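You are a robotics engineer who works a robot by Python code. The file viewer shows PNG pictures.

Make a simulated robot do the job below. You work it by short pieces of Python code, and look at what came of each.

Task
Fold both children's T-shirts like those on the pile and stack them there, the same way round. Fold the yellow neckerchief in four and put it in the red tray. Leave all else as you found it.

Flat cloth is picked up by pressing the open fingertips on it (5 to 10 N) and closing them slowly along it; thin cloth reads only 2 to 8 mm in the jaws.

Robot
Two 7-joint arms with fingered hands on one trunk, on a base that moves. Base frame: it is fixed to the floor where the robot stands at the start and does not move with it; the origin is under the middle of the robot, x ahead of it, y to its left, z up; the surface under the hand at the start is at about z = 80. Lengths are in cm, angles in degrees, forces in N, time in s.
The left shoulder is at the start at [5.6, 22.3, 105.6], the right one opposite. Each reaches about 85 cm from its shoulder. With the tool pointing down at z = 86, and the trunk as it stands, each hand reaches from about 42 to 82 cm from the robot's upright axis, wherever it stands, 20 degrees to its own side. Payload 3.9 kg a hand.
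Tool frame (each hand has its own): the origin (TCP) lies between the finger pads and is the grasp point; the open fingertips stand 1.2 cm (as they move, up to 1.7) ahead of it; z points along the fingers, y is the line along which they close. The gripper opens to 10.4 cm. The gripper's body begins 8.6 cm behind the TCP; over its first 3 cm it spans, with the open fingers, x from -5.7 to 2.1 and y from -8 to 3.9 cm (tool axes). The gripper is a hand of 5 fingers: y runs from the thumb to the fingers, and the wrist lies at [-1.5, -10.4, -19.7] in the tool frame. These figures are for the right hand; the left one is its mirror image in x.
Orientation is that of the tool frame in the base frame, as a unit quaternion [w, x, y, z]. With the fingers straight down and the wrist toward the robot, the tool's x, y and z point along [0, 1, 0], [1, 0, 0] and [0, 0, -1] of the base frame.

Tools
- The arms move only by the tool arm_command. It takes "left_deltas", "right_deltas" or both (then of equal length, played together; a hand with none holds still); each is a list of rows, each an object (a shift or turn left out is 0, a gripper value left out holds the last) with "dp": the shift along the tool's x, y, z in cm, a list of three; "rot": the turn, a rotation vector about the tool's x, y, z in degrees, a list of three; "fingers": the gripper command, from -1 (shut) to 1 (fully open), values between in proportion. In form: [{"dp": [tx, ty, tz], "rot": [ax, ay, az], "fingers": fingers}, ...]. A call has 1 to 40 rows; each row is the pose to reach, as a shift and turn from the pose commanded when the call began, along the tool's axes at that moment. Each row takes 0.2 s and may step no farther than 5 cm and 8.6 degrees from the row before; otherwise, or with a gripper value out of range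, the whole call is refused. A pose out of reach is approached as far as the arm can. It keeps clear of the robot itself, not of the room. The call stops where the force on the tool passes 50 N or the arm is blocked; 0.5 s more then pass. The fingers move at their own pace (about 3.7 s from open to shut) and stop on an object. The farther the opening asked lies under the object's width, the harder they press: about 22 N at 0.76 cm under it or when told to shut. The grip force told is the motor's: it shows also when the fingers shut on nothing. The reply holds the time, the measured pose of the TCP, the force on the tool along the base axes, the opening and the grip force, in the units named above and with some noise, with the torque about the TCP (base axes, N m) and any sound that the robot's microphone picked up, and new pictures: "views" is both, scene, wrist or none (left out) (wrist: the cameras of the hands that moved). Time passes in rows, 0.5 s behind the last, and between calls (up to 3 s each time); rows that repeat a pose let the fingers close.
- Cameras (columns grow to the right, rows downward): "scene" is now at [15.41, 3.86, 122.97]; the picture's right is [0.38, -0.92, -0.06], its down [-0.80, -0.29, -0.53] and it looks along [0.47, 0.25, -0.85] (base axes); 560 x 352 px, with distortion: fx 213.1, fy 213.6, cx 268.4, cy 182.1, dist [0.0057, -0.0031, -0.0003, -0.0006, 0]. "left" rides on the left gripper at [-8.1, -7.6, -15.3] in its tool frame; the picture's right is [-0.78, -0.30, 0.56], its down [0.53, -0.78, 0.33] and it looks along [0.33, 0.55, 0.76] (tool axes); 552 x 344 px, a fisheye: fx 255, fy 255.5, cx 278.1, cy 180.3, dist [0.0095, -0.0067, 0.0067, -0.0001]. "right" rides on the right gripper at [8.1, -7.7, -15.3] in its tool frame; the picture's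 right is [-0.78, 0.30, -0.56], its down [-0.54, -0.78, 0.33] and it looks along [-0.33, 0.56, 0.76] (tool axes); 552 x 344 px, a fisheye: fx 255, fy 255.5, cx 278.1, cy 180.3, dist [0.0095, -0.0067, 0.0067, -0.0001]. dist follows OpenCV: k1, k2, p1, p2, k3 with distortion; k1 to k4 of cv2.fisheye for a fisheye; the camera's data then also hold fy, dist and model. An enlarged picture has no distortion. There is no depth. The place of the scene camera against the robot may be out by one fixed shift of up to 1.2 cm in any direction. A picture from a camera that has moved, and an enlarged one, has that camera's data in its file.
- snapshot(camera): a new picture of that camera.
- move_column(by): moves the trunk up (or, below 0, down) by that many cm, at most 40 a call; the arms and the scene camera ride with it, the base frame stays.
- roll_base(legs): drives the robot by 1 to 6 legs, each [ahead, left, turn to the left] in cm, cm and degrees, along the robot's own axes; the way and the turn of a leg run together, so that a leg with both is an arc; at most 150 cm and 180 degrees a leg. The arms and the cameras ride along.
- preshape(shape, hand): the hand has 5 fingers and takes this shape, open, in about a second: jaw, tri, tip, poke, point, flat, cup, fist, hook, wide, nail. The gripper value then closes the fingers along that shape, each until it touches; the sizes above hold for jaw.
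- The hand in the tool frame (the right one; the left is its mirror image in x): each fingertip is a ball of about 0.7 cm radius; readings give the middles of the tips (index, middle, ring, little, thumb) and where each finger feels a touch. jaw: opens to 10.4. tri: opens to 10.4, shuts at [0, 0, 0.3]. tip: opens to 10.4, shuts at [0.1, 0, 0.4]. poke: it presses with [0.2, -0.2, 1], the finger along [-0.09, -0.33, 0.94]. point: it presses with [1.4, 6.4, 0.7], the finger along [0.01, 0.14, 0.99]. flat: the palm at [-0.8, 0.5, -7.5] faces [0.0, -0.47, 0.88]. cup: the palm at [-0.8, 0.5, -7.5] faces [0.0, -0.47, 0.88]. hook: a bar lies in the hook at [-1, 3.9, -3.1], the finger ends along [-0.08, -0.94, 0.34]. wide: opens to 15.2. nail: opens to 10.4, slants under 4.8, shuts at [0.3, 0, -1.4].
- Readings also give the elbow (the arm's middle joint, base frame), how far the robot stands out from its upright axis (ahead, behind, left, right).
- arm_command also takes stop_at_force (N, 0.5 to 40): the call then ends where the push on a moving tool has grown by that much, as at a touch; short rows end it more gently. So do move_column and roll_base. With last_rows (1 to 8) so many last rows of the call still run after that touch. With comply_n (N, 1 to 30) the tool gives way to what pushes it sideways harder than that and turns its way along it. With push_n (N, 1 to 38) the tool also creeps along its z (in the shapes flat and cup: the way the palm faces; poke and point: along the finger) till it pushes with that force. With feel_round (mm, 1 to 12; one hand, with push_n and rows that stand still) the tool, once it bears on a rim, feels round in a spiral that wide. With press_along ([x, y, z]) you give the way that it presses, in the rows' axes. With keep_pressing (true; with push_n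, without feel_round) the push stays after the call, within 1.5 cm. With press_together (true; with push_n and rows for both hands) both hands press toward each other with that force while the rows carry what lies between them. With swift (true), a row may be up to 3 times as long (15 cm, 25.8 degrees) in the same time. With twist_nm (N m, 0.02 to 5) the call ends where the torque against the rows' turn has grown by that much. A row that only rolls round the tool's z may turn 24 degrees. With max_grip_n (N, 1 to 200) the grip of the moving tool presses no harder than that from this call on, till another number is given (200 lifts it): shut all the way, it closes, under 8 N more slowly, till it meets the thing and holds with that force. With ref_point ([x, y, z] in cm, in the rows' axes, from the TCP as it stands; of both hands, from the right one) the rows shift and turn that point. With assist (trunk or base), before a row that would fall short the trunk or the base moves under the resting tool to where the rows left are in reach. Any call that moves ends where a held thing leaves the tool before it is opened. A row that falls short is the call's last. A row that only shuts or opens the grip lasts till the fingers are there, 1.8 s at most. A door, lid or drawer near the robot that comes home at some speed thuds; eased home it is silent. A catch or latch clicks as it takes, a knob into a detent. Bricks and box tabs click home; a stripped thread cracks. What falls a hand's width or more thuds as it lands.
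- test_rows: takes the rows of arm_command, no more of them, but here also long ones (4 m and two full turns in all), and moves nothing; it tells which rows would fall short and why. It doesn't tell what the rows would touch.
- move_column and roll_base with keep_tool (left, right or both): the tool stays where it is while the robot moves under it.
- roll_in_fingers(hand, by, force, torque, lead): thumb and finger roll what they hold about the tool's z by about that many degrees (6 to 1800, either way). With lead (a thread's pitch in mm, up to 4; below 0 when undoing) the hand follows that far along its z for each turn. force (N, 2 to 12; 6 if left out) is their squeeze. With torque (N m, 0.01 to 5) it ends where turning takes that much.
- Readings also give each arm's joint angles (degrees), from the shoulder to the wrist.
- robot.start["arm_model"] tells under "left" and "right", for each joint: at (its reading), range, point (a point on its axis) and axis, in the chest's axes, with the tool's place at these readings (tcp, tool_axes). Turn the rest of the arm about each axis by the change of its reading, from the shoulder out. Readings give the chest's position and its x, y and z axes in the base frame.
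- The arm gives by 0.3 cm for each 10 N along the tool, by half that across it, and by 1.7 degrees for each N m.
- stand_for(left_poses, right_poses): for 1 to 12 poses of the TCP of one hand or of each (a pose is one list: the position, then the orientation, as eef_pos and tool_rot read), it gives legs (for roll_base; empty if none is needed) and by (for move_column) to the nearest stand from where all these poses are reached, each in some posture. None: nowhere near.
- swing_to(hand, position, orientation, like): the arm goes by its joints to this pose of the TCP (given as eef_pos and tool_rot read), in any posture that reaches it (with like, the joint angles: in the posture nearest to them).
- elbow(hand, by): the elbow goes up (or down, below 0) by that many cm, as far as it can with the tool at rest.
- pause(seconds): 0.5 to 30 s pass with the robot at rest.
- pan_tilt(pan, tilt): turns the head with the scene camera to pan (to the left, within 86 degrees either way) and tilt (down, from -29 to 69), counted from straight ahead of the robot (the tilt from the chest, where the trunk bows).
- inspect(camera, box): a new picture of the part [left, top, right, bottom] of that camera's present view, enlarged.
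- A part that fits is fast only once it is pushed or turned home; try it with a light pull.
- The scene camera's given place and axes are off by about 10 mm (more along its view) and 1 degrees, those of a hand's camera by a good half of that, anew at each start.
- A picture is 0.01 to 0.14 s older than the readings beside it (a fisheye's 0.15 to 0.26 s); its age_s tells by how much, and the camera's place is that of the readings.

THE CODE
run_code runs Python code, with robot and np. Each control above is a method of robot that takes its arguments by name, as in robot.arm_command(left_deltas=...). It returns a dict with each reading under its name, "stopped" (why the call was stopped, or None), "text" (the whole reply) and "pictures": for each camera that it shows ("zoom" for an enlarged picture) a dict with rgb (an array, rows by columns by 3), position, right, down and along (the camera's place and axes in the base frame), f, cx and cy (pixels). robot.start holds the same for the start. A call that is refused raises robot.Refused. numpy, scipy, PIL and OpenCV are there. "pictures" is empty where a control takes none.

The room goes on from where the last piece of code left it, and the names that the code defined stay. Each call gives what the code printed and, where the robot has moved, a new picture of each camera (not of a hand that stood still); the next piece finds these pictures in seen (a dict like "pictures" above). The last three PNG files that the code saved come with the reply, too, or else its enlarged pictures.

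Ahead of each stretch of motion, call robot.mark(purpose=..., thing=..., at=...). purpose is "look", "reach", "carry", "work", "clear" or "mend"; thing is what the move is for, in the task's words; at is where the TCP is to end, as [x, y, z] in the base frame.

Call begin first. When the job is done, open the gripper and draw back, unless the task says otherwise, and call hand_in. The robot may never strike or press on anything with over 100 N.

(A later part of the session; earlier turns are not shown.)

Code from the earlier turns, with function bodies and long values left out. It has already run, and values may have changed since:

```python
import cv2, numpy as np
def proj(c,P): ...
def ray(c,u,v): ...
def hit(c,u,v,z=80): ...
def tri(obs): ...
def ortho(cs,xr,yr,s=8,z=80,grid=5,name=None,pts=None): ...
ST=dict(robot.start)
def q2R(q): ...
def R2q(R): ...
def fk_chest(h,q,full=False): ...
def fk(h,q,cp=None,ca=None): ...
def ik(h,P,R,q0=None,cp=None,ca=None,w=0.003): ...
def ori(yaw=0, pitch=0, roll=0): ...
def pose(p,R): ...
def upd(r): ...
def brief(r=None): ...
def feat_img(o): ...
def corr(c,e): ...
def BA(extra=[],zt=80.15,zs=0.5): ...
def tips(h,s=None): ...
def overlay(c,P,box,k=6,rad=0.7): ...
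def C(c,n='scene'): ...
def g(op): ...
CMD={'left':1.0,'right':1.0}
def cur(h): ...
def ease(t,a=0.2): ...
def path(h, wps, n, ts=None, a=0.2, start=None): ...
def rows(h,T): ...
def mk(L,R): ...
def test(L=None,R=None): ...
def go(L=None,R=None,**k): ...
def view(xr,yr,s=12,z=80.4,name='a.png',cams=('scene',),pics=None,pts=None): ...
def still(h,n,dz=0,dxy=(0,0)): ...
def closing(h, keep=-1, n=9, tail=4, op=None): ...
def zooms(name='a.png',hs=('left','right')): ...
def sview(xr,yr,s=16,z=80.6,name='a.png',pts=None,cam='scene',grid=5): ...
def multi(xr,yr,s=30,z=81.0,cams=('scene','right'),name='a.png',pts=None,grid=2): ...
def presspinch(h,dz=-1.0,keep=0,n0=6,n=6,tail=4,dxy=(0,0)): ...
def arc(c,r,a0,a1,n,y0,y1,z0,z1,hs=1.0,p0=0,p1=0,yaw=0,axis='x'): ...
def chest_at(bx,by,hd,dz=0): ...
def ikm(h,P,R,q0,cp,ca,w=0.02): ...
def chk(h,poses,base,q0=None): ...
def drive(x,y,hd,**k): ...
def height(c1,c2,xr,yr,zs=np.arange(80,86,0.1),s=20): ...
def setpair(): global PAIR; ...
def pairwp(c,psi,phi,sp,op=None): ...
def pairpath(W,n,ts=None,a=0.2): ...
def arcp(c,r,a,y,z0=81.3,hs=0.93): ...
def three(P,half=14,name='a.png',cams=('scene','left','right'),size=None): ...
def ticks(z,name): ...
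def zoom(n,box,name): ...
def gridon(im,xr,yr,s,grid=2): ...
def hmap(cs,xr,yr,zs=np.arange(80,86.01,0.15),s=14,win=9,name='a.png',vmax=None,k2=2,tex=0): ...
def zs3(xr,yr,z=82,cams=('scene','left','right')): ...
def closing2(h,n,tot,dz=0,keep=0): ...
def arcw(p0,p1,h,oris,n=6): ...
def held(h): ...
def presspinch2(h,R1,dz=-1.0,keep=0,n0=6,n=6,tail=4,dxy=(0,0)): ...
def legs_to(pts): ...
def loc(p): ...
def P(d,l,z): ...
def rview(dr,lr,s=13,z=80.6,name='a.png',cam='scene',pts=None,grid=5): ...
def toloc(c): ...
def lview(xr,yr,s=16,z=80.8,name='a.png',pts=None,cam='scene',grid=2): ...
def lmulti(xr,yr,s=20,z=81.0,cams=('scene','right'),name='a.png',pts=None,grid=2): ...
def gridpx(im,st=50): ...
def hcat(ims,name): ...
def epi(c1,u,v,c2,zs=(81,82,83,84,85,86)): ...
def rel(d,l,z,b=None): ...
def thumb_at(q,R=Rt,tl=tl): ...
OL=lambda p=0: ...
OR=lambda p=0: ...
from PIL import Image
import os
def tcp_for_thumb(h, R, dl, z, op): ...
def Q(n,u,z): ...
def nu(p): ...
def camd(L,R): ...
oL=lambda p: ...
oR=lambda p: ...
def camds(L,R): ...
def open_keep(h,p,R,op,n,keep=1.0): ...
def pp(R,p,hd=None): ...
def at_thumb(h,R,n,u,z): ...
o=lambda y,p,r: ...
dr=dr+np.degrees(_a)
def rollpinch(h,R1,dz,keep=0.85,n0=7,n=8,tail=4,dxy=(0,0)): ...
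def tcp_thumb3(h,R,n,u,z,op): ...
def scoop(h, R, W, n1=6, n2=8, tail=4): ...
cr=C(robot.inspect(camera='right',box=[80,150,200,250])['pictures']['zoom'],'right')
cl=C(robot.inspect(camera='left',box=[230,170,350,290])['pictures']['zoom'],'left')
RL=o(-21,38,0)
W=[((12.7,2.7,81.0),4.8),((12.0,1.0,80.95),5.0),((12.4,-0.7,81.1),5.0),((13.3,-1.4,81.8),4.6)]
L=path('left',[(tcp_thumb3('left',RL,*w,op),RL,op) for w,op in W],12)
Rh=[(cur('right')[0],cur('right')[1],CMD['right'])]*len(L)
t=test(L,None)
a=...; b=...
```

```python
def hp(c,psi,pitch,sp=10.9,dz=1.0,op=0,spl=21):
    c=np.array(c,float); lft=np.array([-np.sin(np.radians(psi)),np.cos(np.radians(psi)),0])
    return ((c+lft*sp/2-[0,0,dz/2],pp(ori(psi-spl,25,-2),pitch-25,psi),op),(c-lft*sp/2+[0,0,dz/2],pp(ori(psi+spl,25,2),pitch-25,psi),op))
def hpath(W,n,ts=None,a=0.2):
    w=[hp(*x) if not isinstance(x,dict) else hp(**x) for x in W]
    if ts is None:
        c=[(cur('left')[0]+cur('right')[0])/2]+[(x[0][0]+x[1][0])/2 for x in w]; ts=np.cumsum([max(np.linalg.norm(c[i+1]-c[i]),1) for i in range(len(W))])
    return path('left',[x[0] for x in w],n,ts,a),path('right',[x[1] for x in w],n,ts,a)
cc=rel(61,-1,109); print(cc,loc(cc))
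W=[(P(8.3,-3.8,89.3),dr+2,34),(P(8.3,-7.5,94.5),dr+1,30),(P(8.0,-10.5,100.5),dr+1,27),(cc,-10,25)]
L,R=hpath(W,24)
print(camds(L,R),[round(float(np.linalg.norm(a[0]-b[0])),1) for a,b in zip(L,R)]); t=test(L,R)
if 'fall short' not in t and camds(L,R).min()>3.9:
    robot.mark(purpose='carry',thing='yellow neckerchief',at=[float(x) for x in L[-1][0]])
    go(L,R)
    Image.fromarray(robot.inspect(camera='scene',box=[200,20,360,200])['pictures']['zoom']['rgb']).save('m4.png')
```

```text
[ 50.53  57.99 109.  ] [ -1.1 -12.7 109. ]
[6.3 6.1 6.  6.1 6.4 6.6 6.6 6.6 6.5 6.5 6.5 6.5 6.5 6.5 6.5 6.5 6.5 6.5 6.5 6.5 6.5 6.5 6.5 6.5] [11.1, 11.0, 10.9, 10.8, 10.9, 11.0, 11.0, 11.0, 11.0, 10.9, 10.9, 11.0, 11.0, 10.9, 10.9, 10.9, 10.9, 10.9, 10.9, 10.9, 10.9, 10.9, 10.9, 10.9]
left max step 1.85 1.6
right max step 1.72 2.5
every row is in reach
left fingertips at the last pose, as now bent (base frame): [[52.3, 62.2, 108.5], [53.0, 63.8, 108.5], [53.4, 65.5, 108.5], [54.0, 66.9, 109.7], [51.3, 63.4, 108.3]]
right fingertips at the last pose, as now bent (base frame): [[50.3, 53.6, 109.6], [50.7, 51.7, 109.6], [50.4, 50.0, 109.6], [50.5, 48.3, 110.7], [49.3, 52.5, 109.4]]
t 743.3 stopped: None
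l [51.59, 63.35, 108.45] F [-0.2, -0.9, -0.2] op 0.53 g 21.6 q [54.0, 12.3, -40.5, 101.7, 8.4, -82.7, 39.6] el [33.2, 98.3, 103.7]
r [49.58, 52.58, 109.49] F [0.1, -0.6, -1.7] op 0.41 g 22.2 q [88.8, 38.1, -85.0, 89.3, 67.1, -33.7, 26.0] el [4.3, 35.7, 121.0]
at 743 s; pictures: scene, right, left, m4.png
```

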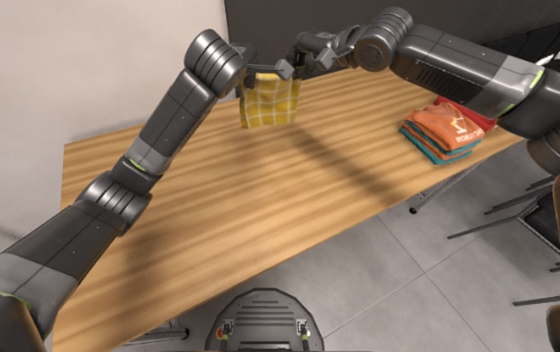

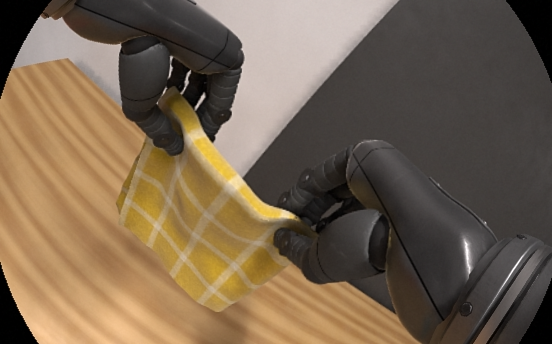

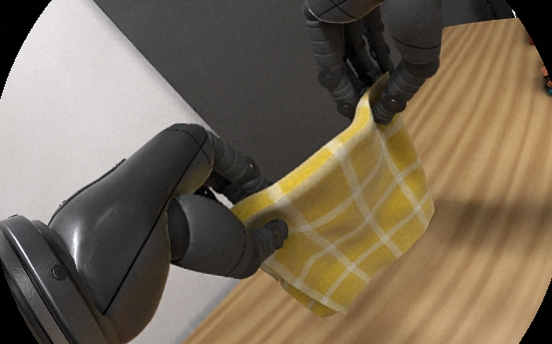

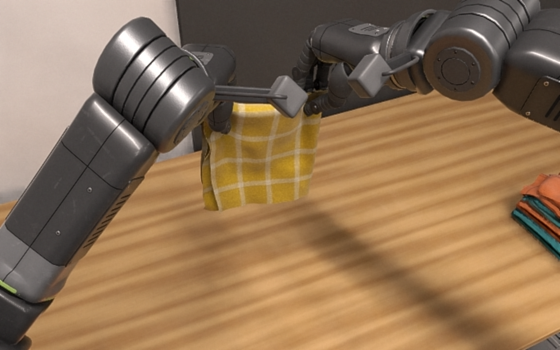

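```python
cS=C(seen['scene'],'scene'); cL=C(seen['left'],'left'); cR=C(seen['right'],'right')
for ob in [[(cS,243,128),(cL,327,316),(cR,120,214)],[(cS,291,122),(cL,434,212),(cR,219,311)]]:
    p,e=tri(ob); print(np.round(p,1),np.round(e,2))
print(ST['stands out'],ST['robot x, y, heading'])
PW=[((50,-34.5,108),0,25),((50,-34.5,98),0,25),((46,-34.5,94),0,25),((39,-34.5,88),0,20),((33.3,-34.5,83.8),0,15)]
for base in [(-12,-15,-15),(-12,-20,-12)]:
    print(base)
    for k,h in enumerate(('left','right')):
        chk(h,[hp(*w)[k][:2] for w in PW],base)
print(legs_to([(-12,-15,-15)]))
```

```text
[52.4 66.3 94.7] [0.17 0.53 0.46]
[51.  49.7 92.6] [0.54 0.36 0.32]
[67.0, 35.0, 35.0, 48.0] [-4.33, 84.68, -25.0]
(-12, -15, -15)
   l [ 50. -29. 108.] err 0.0 margin 34 [ 59.  11. -45.  91.  10. -75.  42.] el [ 24.   4. 106.]
   l [ 50. -29.  98.] err 0.0 margin 36 [ 51.  13. -51.  87.   4. -64.  49.] el [ 21.   5. 102.]
   l [ 46. -29.  94.] err 0.0 margin 38 [ 45.  15. -54.  93.  -2. -65.  54.] el [ 19.   7. 100.]
   l [ 39. -29.  88.] err 0.0 margin 38 [ 36.  15. -58.  99.  -7. -68.  60.] el [16.  8. 96.]
   l [ 33. -29.  83.] err 0.0 margin 38 [ 30.  15. -60. 102.  -9. -70.  63.] el [13.  8. 94.]
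   r [ 50. -40. 108.] err 0.0 margin 57 [ 85.  34. -80.  77.  76. -34.  11.] el [  7. -61. 119.]
   r [ 50. -40.  98.] err 0.0 margin 56 [ 74.  33. -80.  74.  70. -25.   9.] el [  6. -60. 114.]
   r [ 46. -40.  94.] err 0.0 margin 61 [ 65.  38. -75.  83.  58. -25.  16.] el [  3. -61. 110.]
   r [ 39. -40.  88.] err 0.0 margin 50 [ 54.  44. -72.  94.  49. -27.  23.] el [ -2. -63. 107.]
   r [ 33. -40.  84.] err 0.0 margin 44 [ 47.  48. -71. 100.  45. -29.  26.] el [ -5. -64. 106.]
(-12, -20, -12)
   l [ 50. -29. 108.] err 0.0 margin 37 [ 57.  14. -43.  95.  14. -74.  39.] el [ 22.   2. 105.]
   l [ 50. -29.  98.] err 0.0 margin 40 [ 48.  17. -48.  91.   7. -62.  44.] el [ 20.   4. 101.]
   l [ 46. -29.  94.] err 0.0 margin 41 [ 42.  18. -51.  97.   1. -62.  50.] el [17.  6. 99.]
   l [ 39. -29.  88.] err 0.0 margin 41 [ 33.  19. -54. 103.  -4. -65.  55.] el [13.  7. 96.]
   l [ 33. -29.  83.] err 0.0 margin 37 [ 26.  19. -57. 107.  -7. -67.  58.] el [10.  8. 94.]
   r [ 50. -40. 108.] err 0.0 margin 58 [ 86.  35. -82.  84.  64. -35.  26.] el [  9. -65. 120.]
   r [ 50. -40.  98.] err 0.0 margin 56 [ 73.  33. -80.  81.  53. -28.  28.] el [  8. -64. 114.]
   r [ 46. -40.  94.] err 0.0 margin 55 [ 64.  37. -75.  89.  42. -29.  33.] el [  5. -65. 110.]
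   r [ 39. -40.  88.] err 0.0 margin 45 [ 53.  43. -72.  99.  34. -32.  38.] el [  1. -67. 107.]
   r [ 33. -40.  84.] err 0.0 margin 39 [ 46.  46. -72. 105.  31. -34.  40.] el [ -3. -68. 105.]
[[26.919279483880626, -96.41418101435349, 10.0]]
at 743 s; pictures: none, as the robot has not moved
```

```python
robot.mark(purpose='carry',thing='yellow neckerchief',at=[45.0,-32.0,109.0])
r=drive(-14,-16,-14)
cs=sview((15,60),(-55,10),s=14,z=84,name='m1.png',grid=5)
Image.open('m1.png').save('m3.png'); os.remove('m1.png')
```

```text
t 749.1 stopped: None
l [46.06, -24.66, 108.43] F [-0.4, -0.7, 0.1] op 0.53 g 22.0 q [54.0, 12.2, -40.5, 101.7, 8.4, -82.7, 39.6] el [21.5, 6.3, 103.7]
r [46.01, -35.61, 109.49] F [0.4, -0.5, -1.7] op 0.41 g 22.1 q [88.8, 38.2, -85.0, 89.3, 67.1, -33.8, 26.0] el [4.6, -60.6, 121.1]
base [-12.29, -13.6, -14.0]
at 749 s; pictures: scene, right, left, m3.png
```

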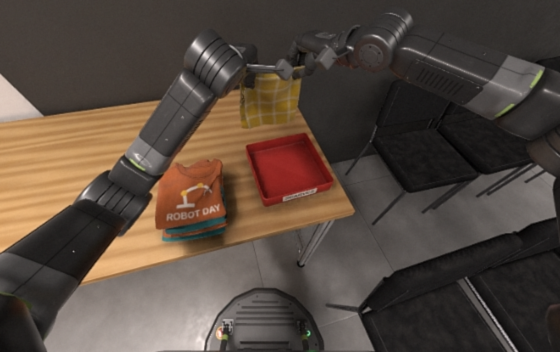

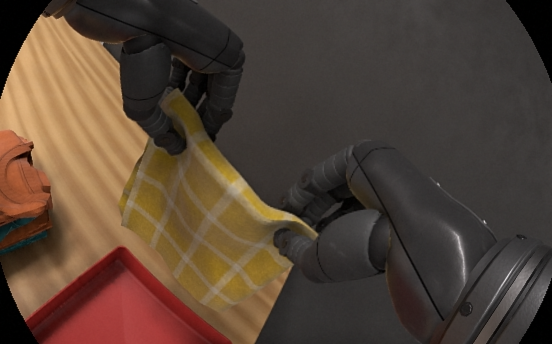

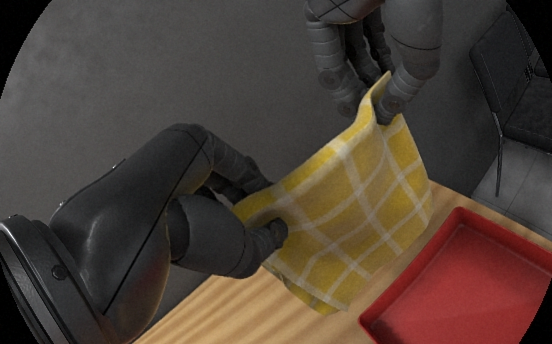

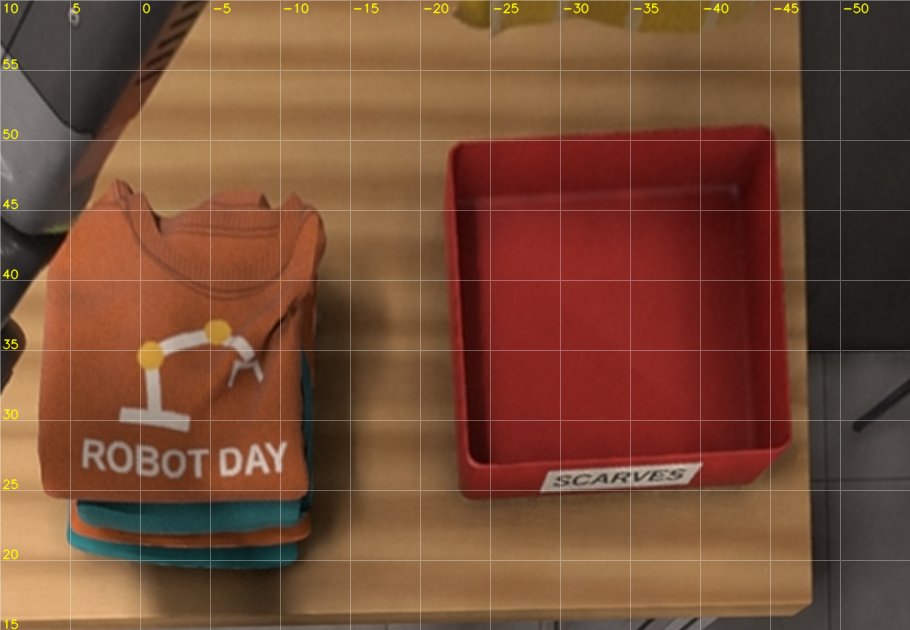

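```python
zS=C(robot.inspect(camera='scene',box=[235,125,345,215])['pictures']['zoom'],'scene')
zL=C(robot.inspect(camera='left',box=[330,180,552,344])['pictures']['zoom'],'left')
zR=C(robot.inspect(camera='right',box=[20,200,260,344])['pictures']['zoom'],'right')
Image.fromarray(zS['rgb']).save('m2.png'); Image.fromarray(np.hstack([zL['rgb'],zR['rgb']])).save('m4.png')
```

```text
at 749 s; pictures: m2.png, m4.png
```

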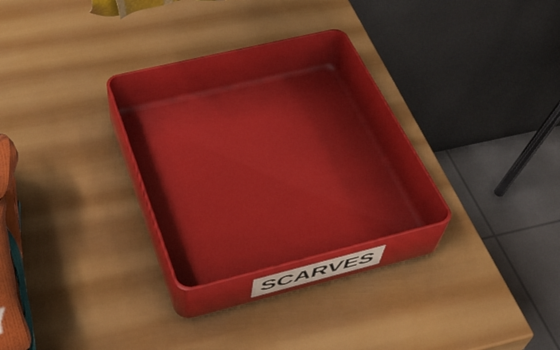

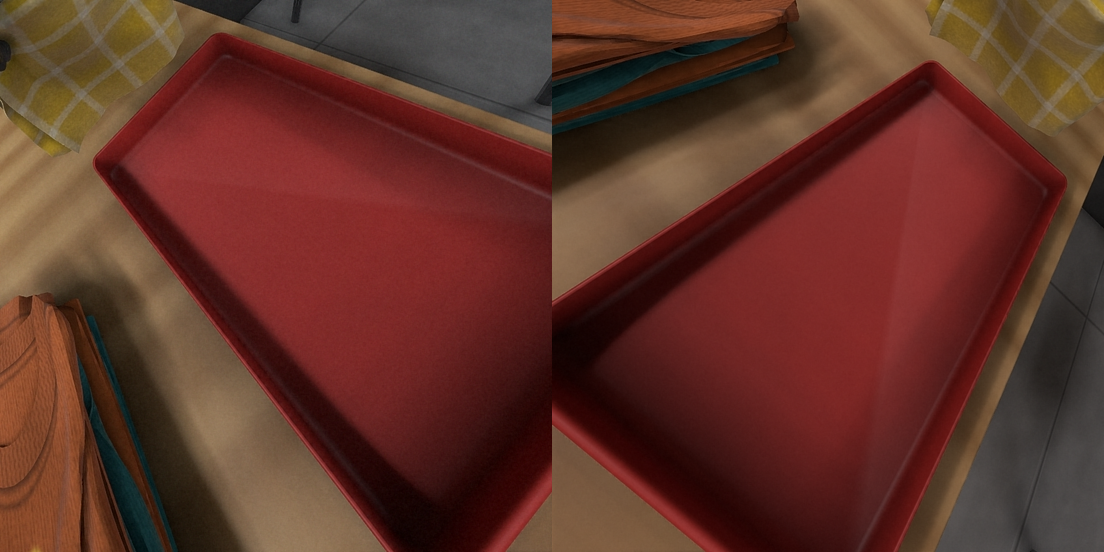

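```python
for nm,ob in [('rim FL',[(zS,110,78),(zL,95,162),(zR,380,61)]),('rim FR',[(zS,340,30),(zL,218,34),(zR,513,180)]),('floor FR',[(zS,333,67),(zL,227,57),(zR,495,191)]),('floor FL',[(zS,124,108),(zL,116,174),(zR,377,83)])]:
    p,e=tri(ob); print(nm,np.round(p,1),np.round(e,2))
for z in (84,84.5,85): print(z,[np.round(hit(zS,u,v,z)[:2],1) for u,v in [(110,78),(340,30),(450,214),(181,288)]])
print([np.round(hit(zS,u,v,80.2)[:2],1) for u,v in [(183,316),(432,250)]])
cS=C(seen['scene'],'scene'); cL=C(seen['left'],'left'); cR=C(seen['right'],'right')
for ob in [[(cS,243,128),(cL,327,314),(cR,123,228)],[(cS,291,122),(cL,433,212),(cR,214,311)]]:
    p,e=tri(ob); print(np.round(p,1),np.round(e,2))
```

```text
rim FL [ 48.3 -22.4  85.3] [0.08 0.25 0.21]
rim FR [ 49.4 -44.2  85.3] [0.12 0.18 0.13]
floor FR [ 49.2 -44.1  80.7] [0.17 0.38 0.32]
floor FL [ 47.8 -23.4  81.5] [0.09 0.62 0.56]
84 [array([ 49.6, -22.5]), array([ 50.7, -45. ]), array([ 28.4, -46.5]), array([ 26.8, -23.7])]
84.5 [array([ 49.1, -22.5]), array([ 50.2, -44.8]), array([ 28.1, -46.2]), array([ 26.6, -23.6])]
85 [array([ 48.6, -22.4]), array([ 49.7, -44.5]), array([ 27.8, -45.9]), array([ 26.3, -23.6])]
[array([ 26.4, -23.8]), array([ 27.6, -45.5])]
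[ 46.8 -22.   93.5] [0.6  1.01 1.46]
[ 47.3 -37.8  93.2] [0.41 0.27 0.16]
at 749 s; pictures: none, as the robot has not moved
```

```python
pl,Rl=cur('left')
out=[]
for uv in [(172,155),(160,149),(146,138),(133,122),(124,106),(120,85),(120,62),(122,45),(95,36),(70,22)]:
    d=Rl.inv().apply(ray(cR,*uv)); c0=Rl.inv().apply(np.asarray(cR['position'])-pl); q=c0-d*c0[0]/d[0]; out.append(q)
out=np.array(out); print(np.round(out[:,1:],1).tolist())
for pit,op,zz in [(25,0.5,84.3),(20,0.5,84.3),(15,0.5,84.3),(20,2.2,84.3),(15,2.2,84.3)]:
    q=out.copy(); q[:,1]-=(op-0.5)/2*np.clip(1+q[:,2]/10,0,1)
    w=hp((33.3,-34.7,zz),3.4,pit)[0]; X=w[1].apply(q)+w[0]
    print(pit,op,np.round(X[:,[0,2]],1).tolist())
```

```text
[[-0.3, 1.7], [-1.4, 0.5], [-2.5, -1.2], [-3.3, -3.0], [-3.8, -4.6], [-3.9, -6.3], [-3.8, -7.8], [-3.6, -8.9], [-5.1, -9.7], [-6.4, -10.8]]
25 0.5 [[33.3, 82.1], [32.0, 82.8], [30.4, 83.8], [28.9, 85.1], [27.9, 86.3], [27.1, 87.8], [26.6, 89.3], [26.4, 90.3], [24.7, 90.5], [23.2, 90.9]]
20 0.5 [[33.2, 82.1], [31.9, 82.8], [30.4, 84.0], [29.0, 85.5], [28.1, 86.8], [27.5, 88.3], [27.1, 89.8], [26.9, 90.8], [25.3, 91.1], [23.9, 91.7]]
15 0.5 [[33.0, 82.1], [31.8, 82.9], [30.4, 84.2], [29.2, 85.8], [28.4, 87.2], [27.9, 88.7], [27.7, 90.3], [27.6, 91.3], [26.0, 91.8], [24.6, 92.5]]
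20 2.2 [[32.4, 81.8], [31.1, 82.6], [29.7, 83.8], [28.5, 85.3], [27.7, 86.6], [27.2, 88.2], [27.0, 89.7], [26.9, 90.8], [25.3, 91.1], [23.9, 91.7]]
15 2.2 [[32.3, 81.9], [31.0, 82.7], [29.7, 84.0], [28.7, 85.7], [28.0, 87.0], [27.6, 88.6], [27.5, 90.2], [27.5, 91.3], [26.0, 91.7], [24.6, 92.5]]
at 749 s; pictures: none, as the robot has not moved
```

```python
yl=lambda x:-34.35+(x-38)*np.tan(np.radians(3.4))
W=[((45.8,-32.6,106),2.5,25),((45.6,yl(45.6),102),3.4,25),((45.9,yl(45.9),98.2),3.4,25)]
L,R=hpath(W,14)
t=test(L,R)
if 'fall short' not in t:
    robot.mark(purpose='carry',thing='yellow neckerchief',at=[float(x) for x in L[-1][0]])
    go(L,R)
    zS=C(robot.inspect(camera='scene',box=[235,85,345,215])['pictures']['zoom'],'scene')
    zL=C(robot.inspect(camera='left',box=[260,140,480,344])['pictures']['zoom'],'left')
    zR=C(robot.inspect(camera='right',box=[70,140,290,344])['pictures']['zoom'],'right')
    Image.fromarray(zS['rgb']).save('m2.png'); Image.fromarray(np.hstack([zL['rgb'],zR['rgb']])).save('m4.png')
```

```text
left max step 1.1 0.4
right max step 1.09 0.5
every row is in reach
left fingertips at the last pose, as now bent (base frame): [[46.5, -29.4, 97.8], [46.7, -27.7, 97.7], [46.8, -25.9, 97.8], [47.0, -24.5, 99.0], [45.4, -28.5, 97.6]]
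right fingertips at the last pose, as now bent (base frame): [[46.8, -38.1, 98.8], [47.6, -39.9, 98.8], [47.7, -41.6, 98.8], [48.1, -43.2, 99.9], [46.0, -39.4, 98.6]]
t 752.5 stopped: None
l [45.54, -28.49, 97.72] F [0.0, -0.5, 0.1] op 0.53 g 22.3 q [47.5, 10.3, -50.8, 93.3, -2.5, -72.1, 51.3] el [19.0, 5.6, 100.4]
r [46.22, -39.36, 98.69] F [0.2, -0.6, -1.5] op 0.41 g 22.4 q [77.8, 39.8, -86.9, 82.1, 75.3, -21.5, 8.1] el [3.3, -61.0, 116.0]
at 753 s; pictures: scene, right, left, m2.png, m4.png
```

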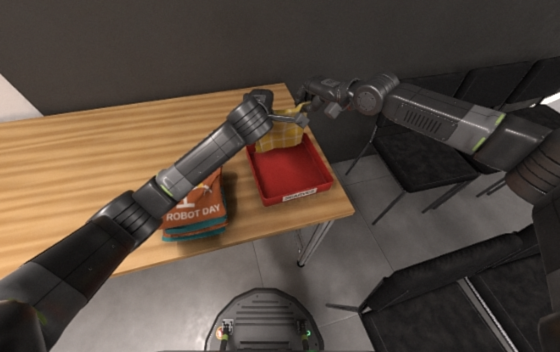

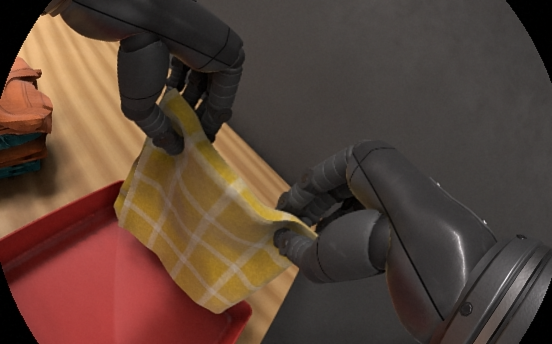

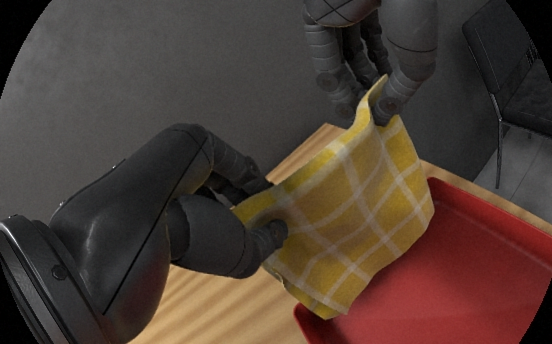

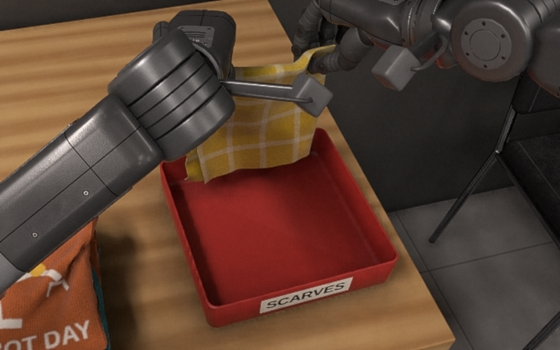

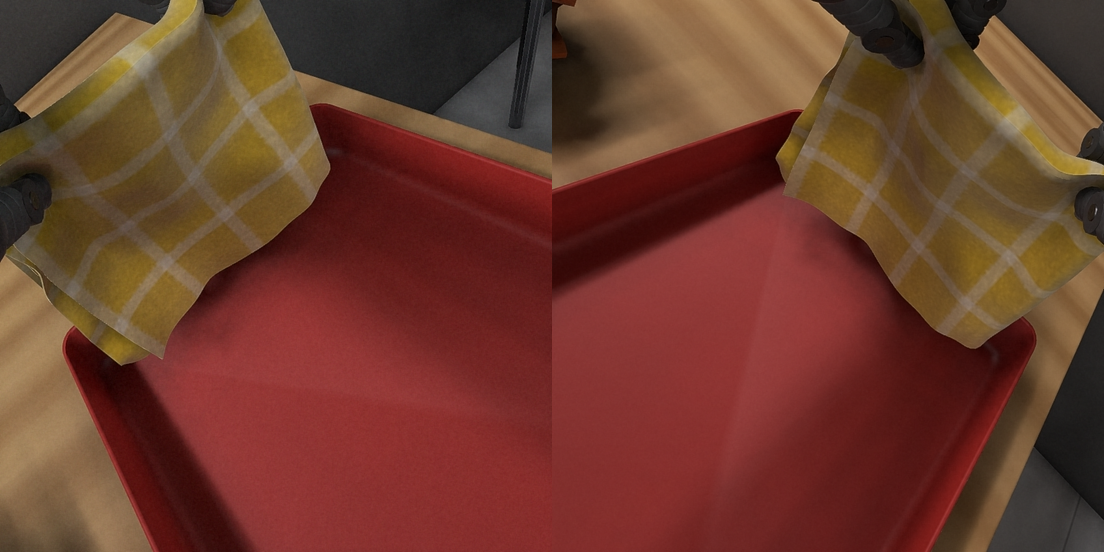

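```python
for nm,ob in [('L1',[(zS,205,183),(zL,163,358),(zR,231,193)]),('L2',[(zS,187,180),(zL,121,365),(zR,225,160)]),('R',[(zS,310,155),(zL,330,168),(zR,426,348)]),('mid',[(zS,265,168),(zL,255,250),(zR,330,262)])]:
    p,e=tri(ob); print(nm,np.round(p,1),np.round(e,2))
```

```text
L1 [ 44.2 -27.1  84.3] [0.11 0.23 0.16]
L2 [ 45.2 -24.9  84.4] [0.08 0.25 0.18]
R [ 47.5 -42.3  82.5] [0.19 0.36 0.21]
mid [ 44.4 -34.6  85.7] [0.51 0.02 0.51]
at 753 s; pictures: none, as the robot has not moved
```

```python
def lr(xl,zl,xr,zr,pit,sp=10.65):
    yc=yl((xl+xr)/2)-0.1; w=hp((0,0,0),3.4,pit)
    return (np.array([xl,yc+sp/2,zl]),w[0][1],0),(np.array([xr,yc-sp/2,zr]),w[1][1],0)
W=[lr(47.2,95.9,46.7,97.7,28,10.75),lr(46.6,94.2,45.9,96.4,29),lr(44.6,92.9,44.2,95.1,29),lr(40.9,90.5,41.2,92.6,27),lr(37.5,87.5,37.8,89.3,24,10.75),lr(35.1,85.2,35.2,86.7,21,10.8),lr(33.9,83.9,33.8,85.1,18,10.85)]
ts=np.cumsum([2.6,2.4,2.6,4,4.4,3.6,2.2])
L=path('left',[w[0] for w in W],28,ts); R=path('right',[w[1] for w in W],28,ts)
print(camds(L,R).min(),max(np.linalg.norm(a[0]-b[0]) for a,b in zip(L,R))); t=test(L,R)
if 'fall short' not in t:
    robot.mark(purpose='carry',thing='yellow neckerchief',at=[float(x) for x in L[-1][0]])
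    go(L,R)
    zS=C(robot.inspect(camera='scene',box=[235,115,345,225])['pictures']['zoom'],'scene')
    zL=C(robot.inspect(camera='left',box=[200,40,480,320])['pictures']['zoom'],'left')
    zR=C(robot.inspect(camera='right',box=[70,40,350,320])['pictures']['zoom'],'right')
    Image.fromarray(zS['rgb']).save('m2.png'); Image.fromarray(np.hstack([zL['rgb'],zR['rgb']])).save('m4.png')
```

```text
6.5 10.929888936534095
left max step 1.11 1.1
right max step 1.07 1.1
every row is in reach
left fingertips at the last pose, as now bent (base frame): [[34.9, -30.3, 83.9], [35.1, -28.6, 83.8], [35.2, -26.8, 83.8], [35.6, -25.4, 84.9], [33.8, -29.4, 83.8]]
right fingertips at the last pose, as now bent (base frame): [[34.3, -39.0, 85.1], [35.1, -40.7, 85.1], [35.3, -42.4, 85.1], [35.8, -44.0, 86.1], [33.5, -40.2, 85.1]]
t 759.4 stopped: None
l [33.96, -29.35, 83.91] F [-0.1, -0.5, 0.4] op 0.53 g 22.0 q [28.9, 9.5, -58.1, 97.4, -16.5, -70.3, 62.6] el [10.9, 7.0, 93.6]
r [33.74, -40.1, 85.11] F [0.2, -0.8, -1.2] op 0.41 g 21.5 q [56.9, 50.7, -82.4, 96.6, 53.0, -19.2, 21.0] el [-4.8, -63.7, 109.6]
at 759 s; pictures: scene, right, left, m2.png, m4.png
```

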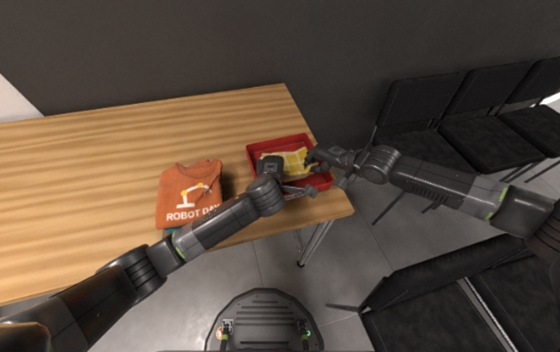

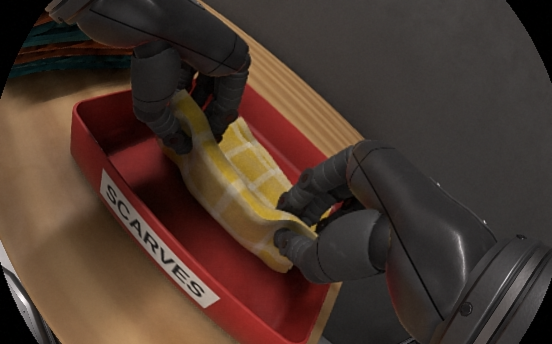

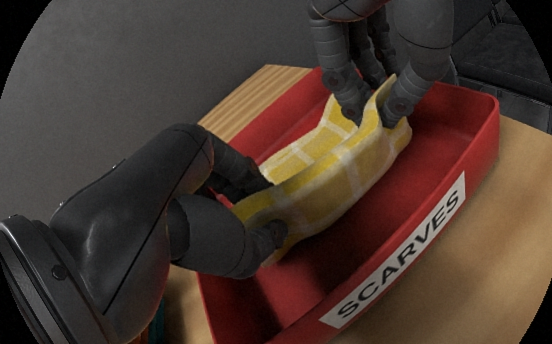

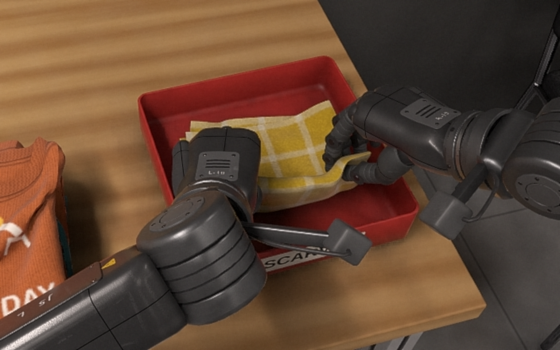

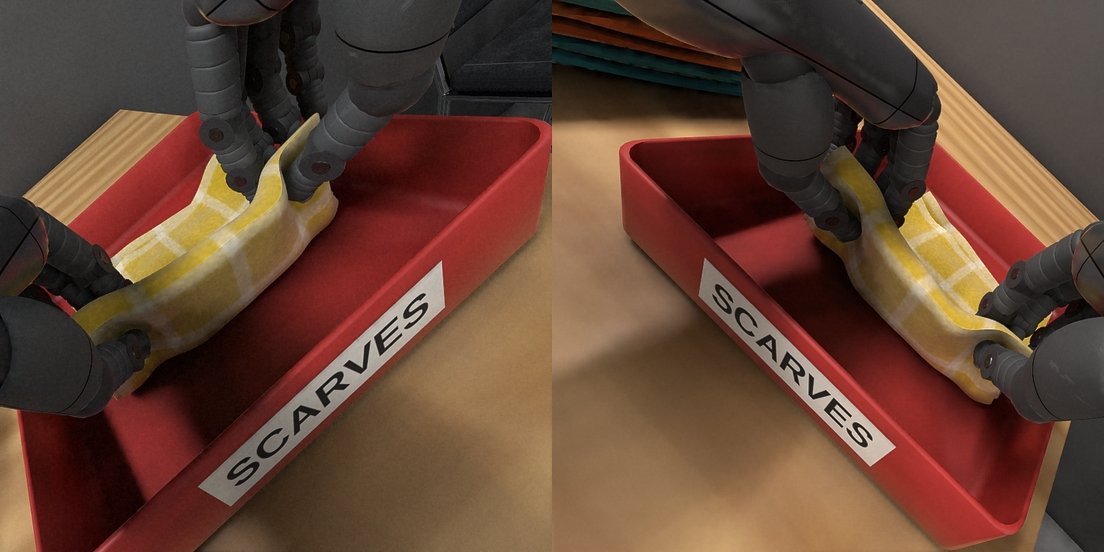

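```python
cs=multi((24,52),(-48,-20),s=22,z=80.8,cams=('scene','left','right'),name='m1.png',grid=2)
Image.open('m1.png').save('m3.png'); os.remove('m1.png')
print(np.round(tips('left'),1),np.round(tips('right'),1))
```

```text
[[ 34.8 -30.2  83.9]
 [ 35.1 -28.6  83.8]
 [ 35.2 -26.8  83.8]
 [ 35.5 -25.3  84.9]
 [ 33.8 -29.3  83.9]] [[ 34.3 -38.9  85.1]
 [ 35.  -40.7  85. ]
 [ 35.3 -42.4  85.1]
 [ 35.7 -43.9  86.1]
 [ 33.5 -40.3  85. ]]
at 759 s; pictures: m3.png
```

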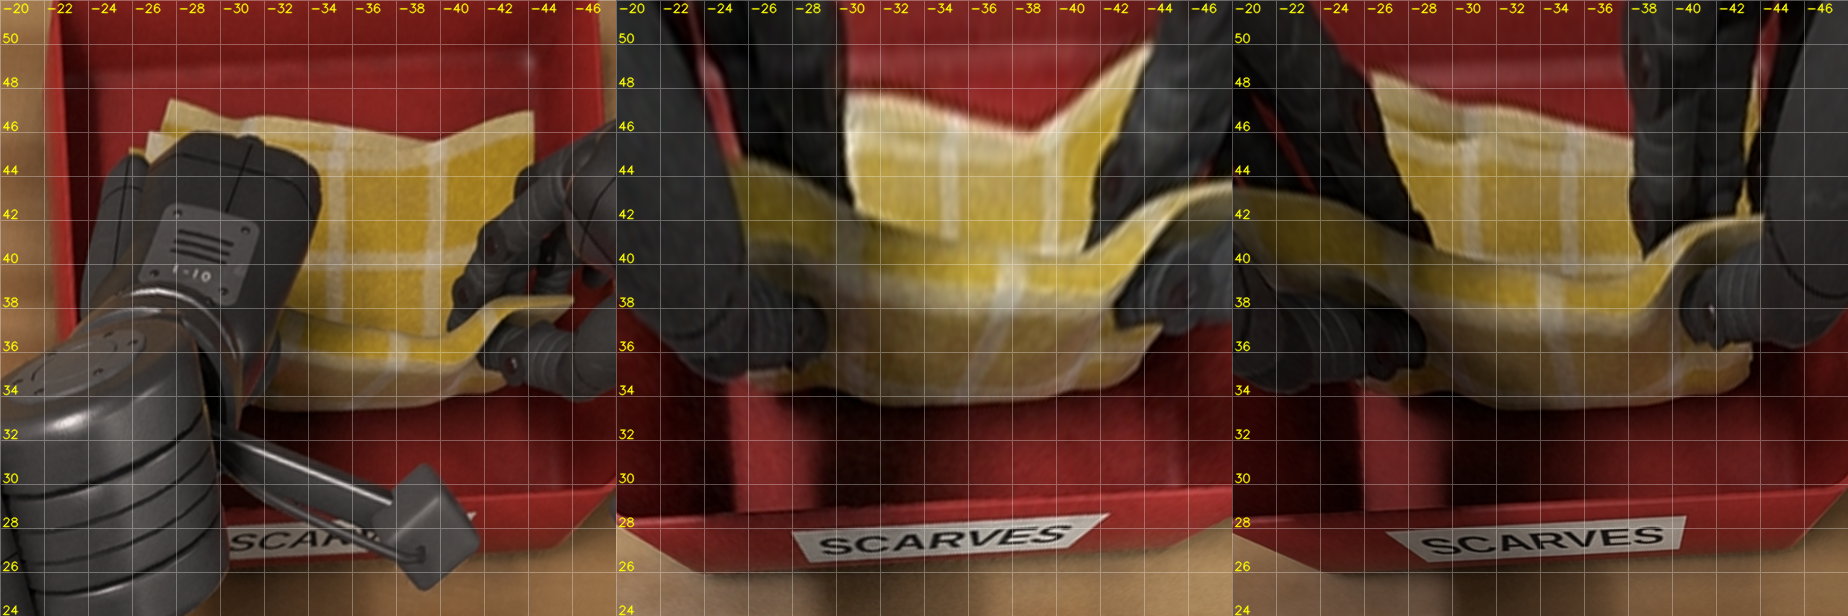

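```python
w=hp((0,0,0),3.4,17); RL,RR=w[0][1],w[1][1]
pL=np.array([32.9,-28.8,83.0]); pR=np.array([32.7,-39.45,83.8])
L=path('left',[(pL,RL,0)],4); R=path('right',[(pR,RR,0)],4)
L+=open_keep('left',pL,RL,2.8,6,keep=-0.8); R+=open_keep('right',pR,RR,2.8,6,keep=-0.8)
sL=(L[-1][0],RL,L[-1][2]); sR=(R[-1][0],RR,R[-1][2])
L+=path('left',[(sL[0]+[-0.9,0,2.6],RL,2.8),(sL[0]+[-3,0.5,6.5],RL,3.2),(sL[0]+[-4.5,1.2,11],RL,4.5)],13,start=sL)
R+=path('right',[(sR[0]+[-0.9,0,2.6],RR,2.8),(sR[0]+[-3,-0.5,6.2],RR,3.2),(sR[0]+[-4.5,-1.2,10.4],RR,4.5)],13,start=sR)
print(camds(L,R).min()); t=test(L,R)
if 'fall short' not in t:
    robot.mark(purpose='clear',thing='yellow neckerchief',at=[float(x) for x in L[-1][0]])
    go(L,R)
    zL=C(robot.inspect(camera='left',box=[200,100,480,344])['pictures']['zoom'],'left')
    zR=C(robot.inspect(camera='right',box=[70,100,350,344])['pictures']['zoom'],'right')
    Image.fromarray(np.hstack([zL['rgb'],zR['rgb']])).save('m4.png')
```

```text
5.7
left max step 1.17 0.4
right max step 1.12 0.2
every row is in reach
left fingertips at the last pose, as now bent (base frame): [[30.3, -28.8, 94.3], [30.5, -27.1, 94.1], [30.6, -25.3, 94.2], [31.0, -23.9, 95.3], [29.2, -27.9, 94.2]]
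right fingertips at the last pose, as now bent (base frame): [[29.6, -39.1, 94.5], [30.4, -40.9, 94.4], [30.6, -42.6, 94.4], [31.1, -44.2, 95.5], [28.8, -40.4, 94.4]]
t 764.4 stopped: None
l [29.29, -27.92, 94.35] F [-0.2, -0.3, 0.0] op 4.37 g 0.0 q [32.4, 8.0, -55.8, 116.6, -10.9, -92.1, 55.4] el [12.4, 5.8, 94.6]
r [29.02, -40.26, 94.54] F [0.1, -1.0, -1.1] op 4.44 g 0.1 q [62.0, 61.7, -77.4, 115.3, 55.1, -30.7, 26.6] el [-8.9, -66.6, 113.9]
at 764 s; pictures: scene, right, left, m4.png
```

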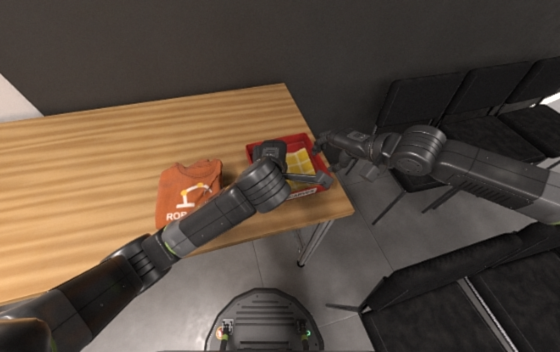

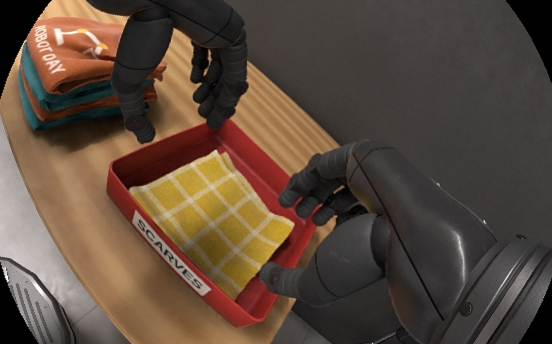

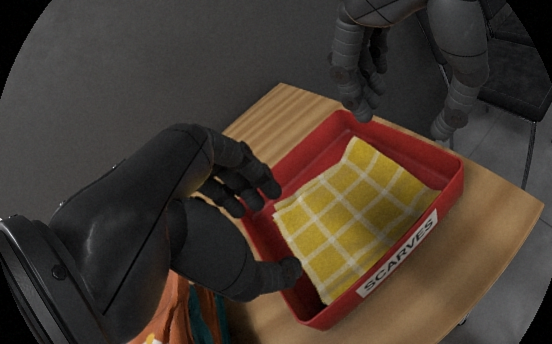

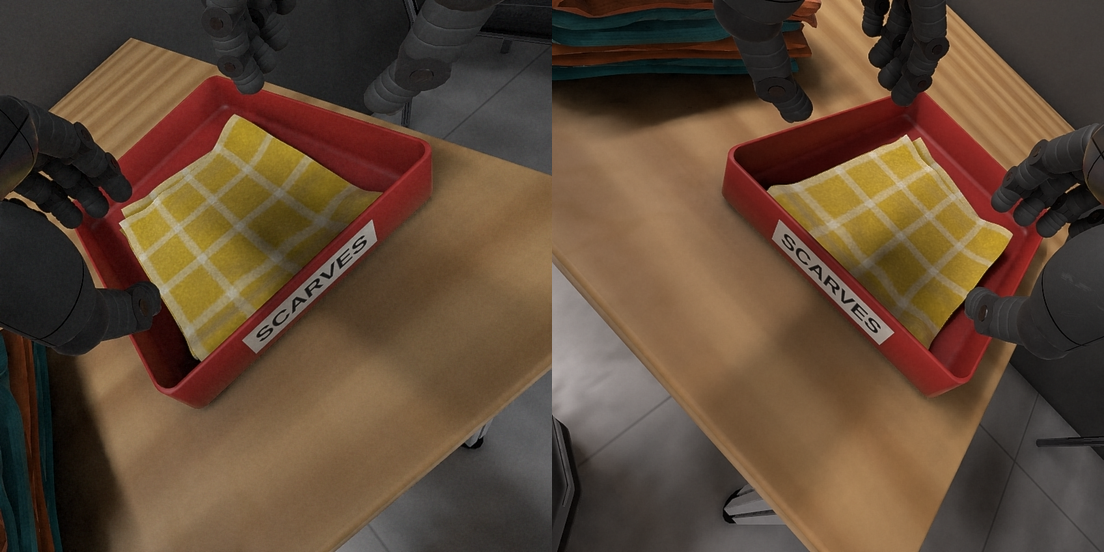

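```python
pl0,Rl0=cur('left'); pr0,Rr0=cur('right')
WL=[(np.array([29.5,-23,103.5]),ori(-18,28,-2),7),(np.array([30,-6,109]),ori(-15,38,0),9.5),(rel(39,33,109),ori(-10,40,0),10.4)]
WR=[(np.array([27,-42,100.5]),ori(16,25,2),7),(np.array([24,-45,106]),ori(5,35,0),9.5),(rel(40,-27,109),ori(-5,40,0),10.4)]
ts=[10,25,40]
L=path('left',WL,22,ts); R=path('right',WR,22,ts)
chk('left',[x[:2] for x in L[::3]],tuple(ST['robot x, y, heading'])); chk('right',[x[:2] for x in R[::4]],tuple(ST['robot x, y, heading']))
t=test(L,R)
```

```text
l [ 29. -28.  95.] err 0.0 margin 23 [ 33.   8. -56. 117. -11. -92.  55.] el [12.  6. 95.]
   l [ 29. -26.  99.] err 0.0 margin 19 [ 34.   9. -54. 123. -12. -96.  52.] el [13.  6. 95.]
   l [ 30. -22. 104.] err 0.0 margin 11 [ 34.  11. -50. 133. -15. -99.  45.] el [13.  7. 95.]
   l [ 30. -15. 107.] err 0.2 margin 0 [  30.   18.  -40.  144.  -12. -100.   39.] el [12. 12. 95.]
   l [ 30.  -6. 109.] err 4.9 margin 0 [ 35.  43. -38. 144.   2. -89.  55.] el [ 14.  24. 102.]
   l [ 31.   1. 109.] err 5.4 margin 0 [ 38.  78. -46. 144.   8. -62.  79.] el [  8.  36. 116.]
   l [ 33.   7. 109.] err 3.2 margin 0 [ 42.  98. -57. 144.  -3. -49.  98.] el [  1.  39. 125.]
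   l [ 34.   9. 109.] err 2.1 margin 0 [ 45. 102. -62. 144.  -6. -47. 102.] el [ -1.  39. 126.]
   r [ 29. -40.  95.] err 0.0 margin 28 [ 60.  61. -75. 116.  54. -32.  27.] el [ -9. -67. 113.]
   r [ 28. -41.  99.] err 0.0 margin 20 [ 56.  66. -68. 124.  43. -35.  38.] el [-12. -68. 114.]
   r [ 26. -43. 103.] err 0.0 margin 11 [ 51.  72. -60. 133.  29. -39.  54.] el [-15. -68. 115.]
   r [ 24. -45. 106.] err 0.0 margin 4 [ 46.  77. -55. 140.  15. -44.  69.] el [-18. -68. 116.]
   r [ 22. -47. 108.] err 0.6 margin 0 [ 41.  85. -51. 144.   8. -45.  79.] el [-21. -69. 119.]
   r [ 20. -49. 109.] err 1.8 margin 0 [ 33.  91. -45. 144.   1. -42.  88.] el [-24. -68. 122.]
left max step 3.04 2.5
right max step 1.47 2.6
left hand would fall short: row 10, 11, 12, 13, 14, 15, 16, 17, 18, 19, 20, 21, 22 (row 10: joint 4 at its end (1 is at the shoulder); short by 0.3 cm and 0.0 degrees; the last pose is in reach with the trunk moved by -25.0 cm; with assist the robot looks for a place from which the rows are in reach)
right hand would fall short: row 17, 18, 19, 20, 21, 22 (row 17: joint 4 at its end (1 is at the shoulder); short by 1.1 cm and 2.0 degrees; the last pose is in reach with the trunk moved by -25.0 cm; with assist the robot looks for a place from which the rows are in reach)
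left fingertips at the last pose, as now bent (base frame): [[35.9, 8.0, 110.6], [36.1, 9.6, 110.6], [36.2, 11.3, 110.9], [35.8, 12.9, 111.9], [31.4, 9.3, 106.9]]
right fingertips at the last pose, as now bent (base frame): [[22.6, -49.1, 110.5], [22.5, -50.8, 110.6], [22.1, -52.4, 110.9], [21.4, -53.8, 112.0], [18.0, -49.3, 106.8]]
at 764 s; pictures: scene
```

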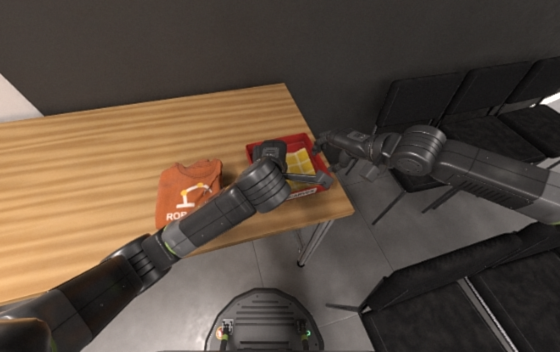

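```python
WL=[(np.array([30.5,-25.5,101]),pp(Rl0,4,3.4),7.5),(np.array([33,-21,108]),ori(-17,30,-2),10.4)]
WR=[(np.array([28.8,-42.5,101]),pp(Rr0,4,3.4),7.5),(np.array([29,-47,108]),ori(12,30,2),10.4)]
L=path('left',WL,12); R=path('right',WR,12); L+=L[-1:]; R+=R[-1:]
chk('left',[x[:2] for x in L[::4]],tuple(ST['robot x, y, heading']))
t=test(L,R)
if 'fall short' not in t:
    robot.mark(purpose='clear',thing='yellow neckerchief',at=[float(x) for x in L[-1][0]])
    go(L,R)
    zS=robot.inspect(camera='scene',box=[130,110,370,260])['pictures']['zoom']['rgb']; Image.fromarray(zS).resize((1120,700),Image.LANCZOS).save('m2.png')
    zL=robot.inspect(camera='left',box=[250,150,480,344])['pictures']['zoom']['rgb']
    zR=robot.inspect(camera='right',box=[0,60,300,344])['pictures']['zoom']['rgb']
    Image.fromarray(np.hstack([zL,zR])).save('m4.png')
```

```text
l [ 29. -28.  95.] err 0.0 margin 23 [ 33.   8. -56. 117. -10. -92.  55.] el [13.  6. 95.]
   l [ 30. -26. 100.] err 0.0 margin 17 [ 38.   9. -53. 123.  -8. -98.  52.] el [15.  6. 96.]
   l [ 32. -23. 106.] err 0.0 margin 15 [  41.   13.  -49.  129.   -7. -100.   48.] el [17.  7. 98.]
   l [ 33. -21. 108.] err 0.0 margin 13 [  42.   15.  -46.  131.   -6. -100.   46.] el [17.  8. 99.]
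left max step 1.66 1.7
right max step 1.59 2.9
every row is in reach
left fingertips at the last pose, as now bent (base frame): [[35.5, -22.4, 109.1], [36.0, -20.7, 109.0], [36.4, -19.1, 109.4], [36.4, -17.5, 110.4], [30.7, -20.3, 106.2]]
right fingertips at the last pose, as now bent (base frame): [[31.6, -45.8, 109.1], [32.0, -47.5, 109.1], [32.2, -49.1, 109.4], [32.1, -50.7, 110.5], [26.7, -47.5, 106.2]]
t 767.9 stopped: None
l [32.98, -20.99, 107.96] F [-0.3, -0.1, -0.3] op 9.71 g 0.0 q [42.2, 14.1, -46.3, 131.0, -6.6, -100.5, 45.8] el [17.4, 8.3, 98.7]
r [29.08, -46.99, 107.99] F [0.6, -0.9, -1.7] op 9.59 g 0.1 q [66.0, 74.3, -65.8, 124.7, 49.1, -33.9, 40.9] el [-14.9, -68.3, 118.1]
at 768 s; pictures: scene, right, left, m2.png, m4.png
```

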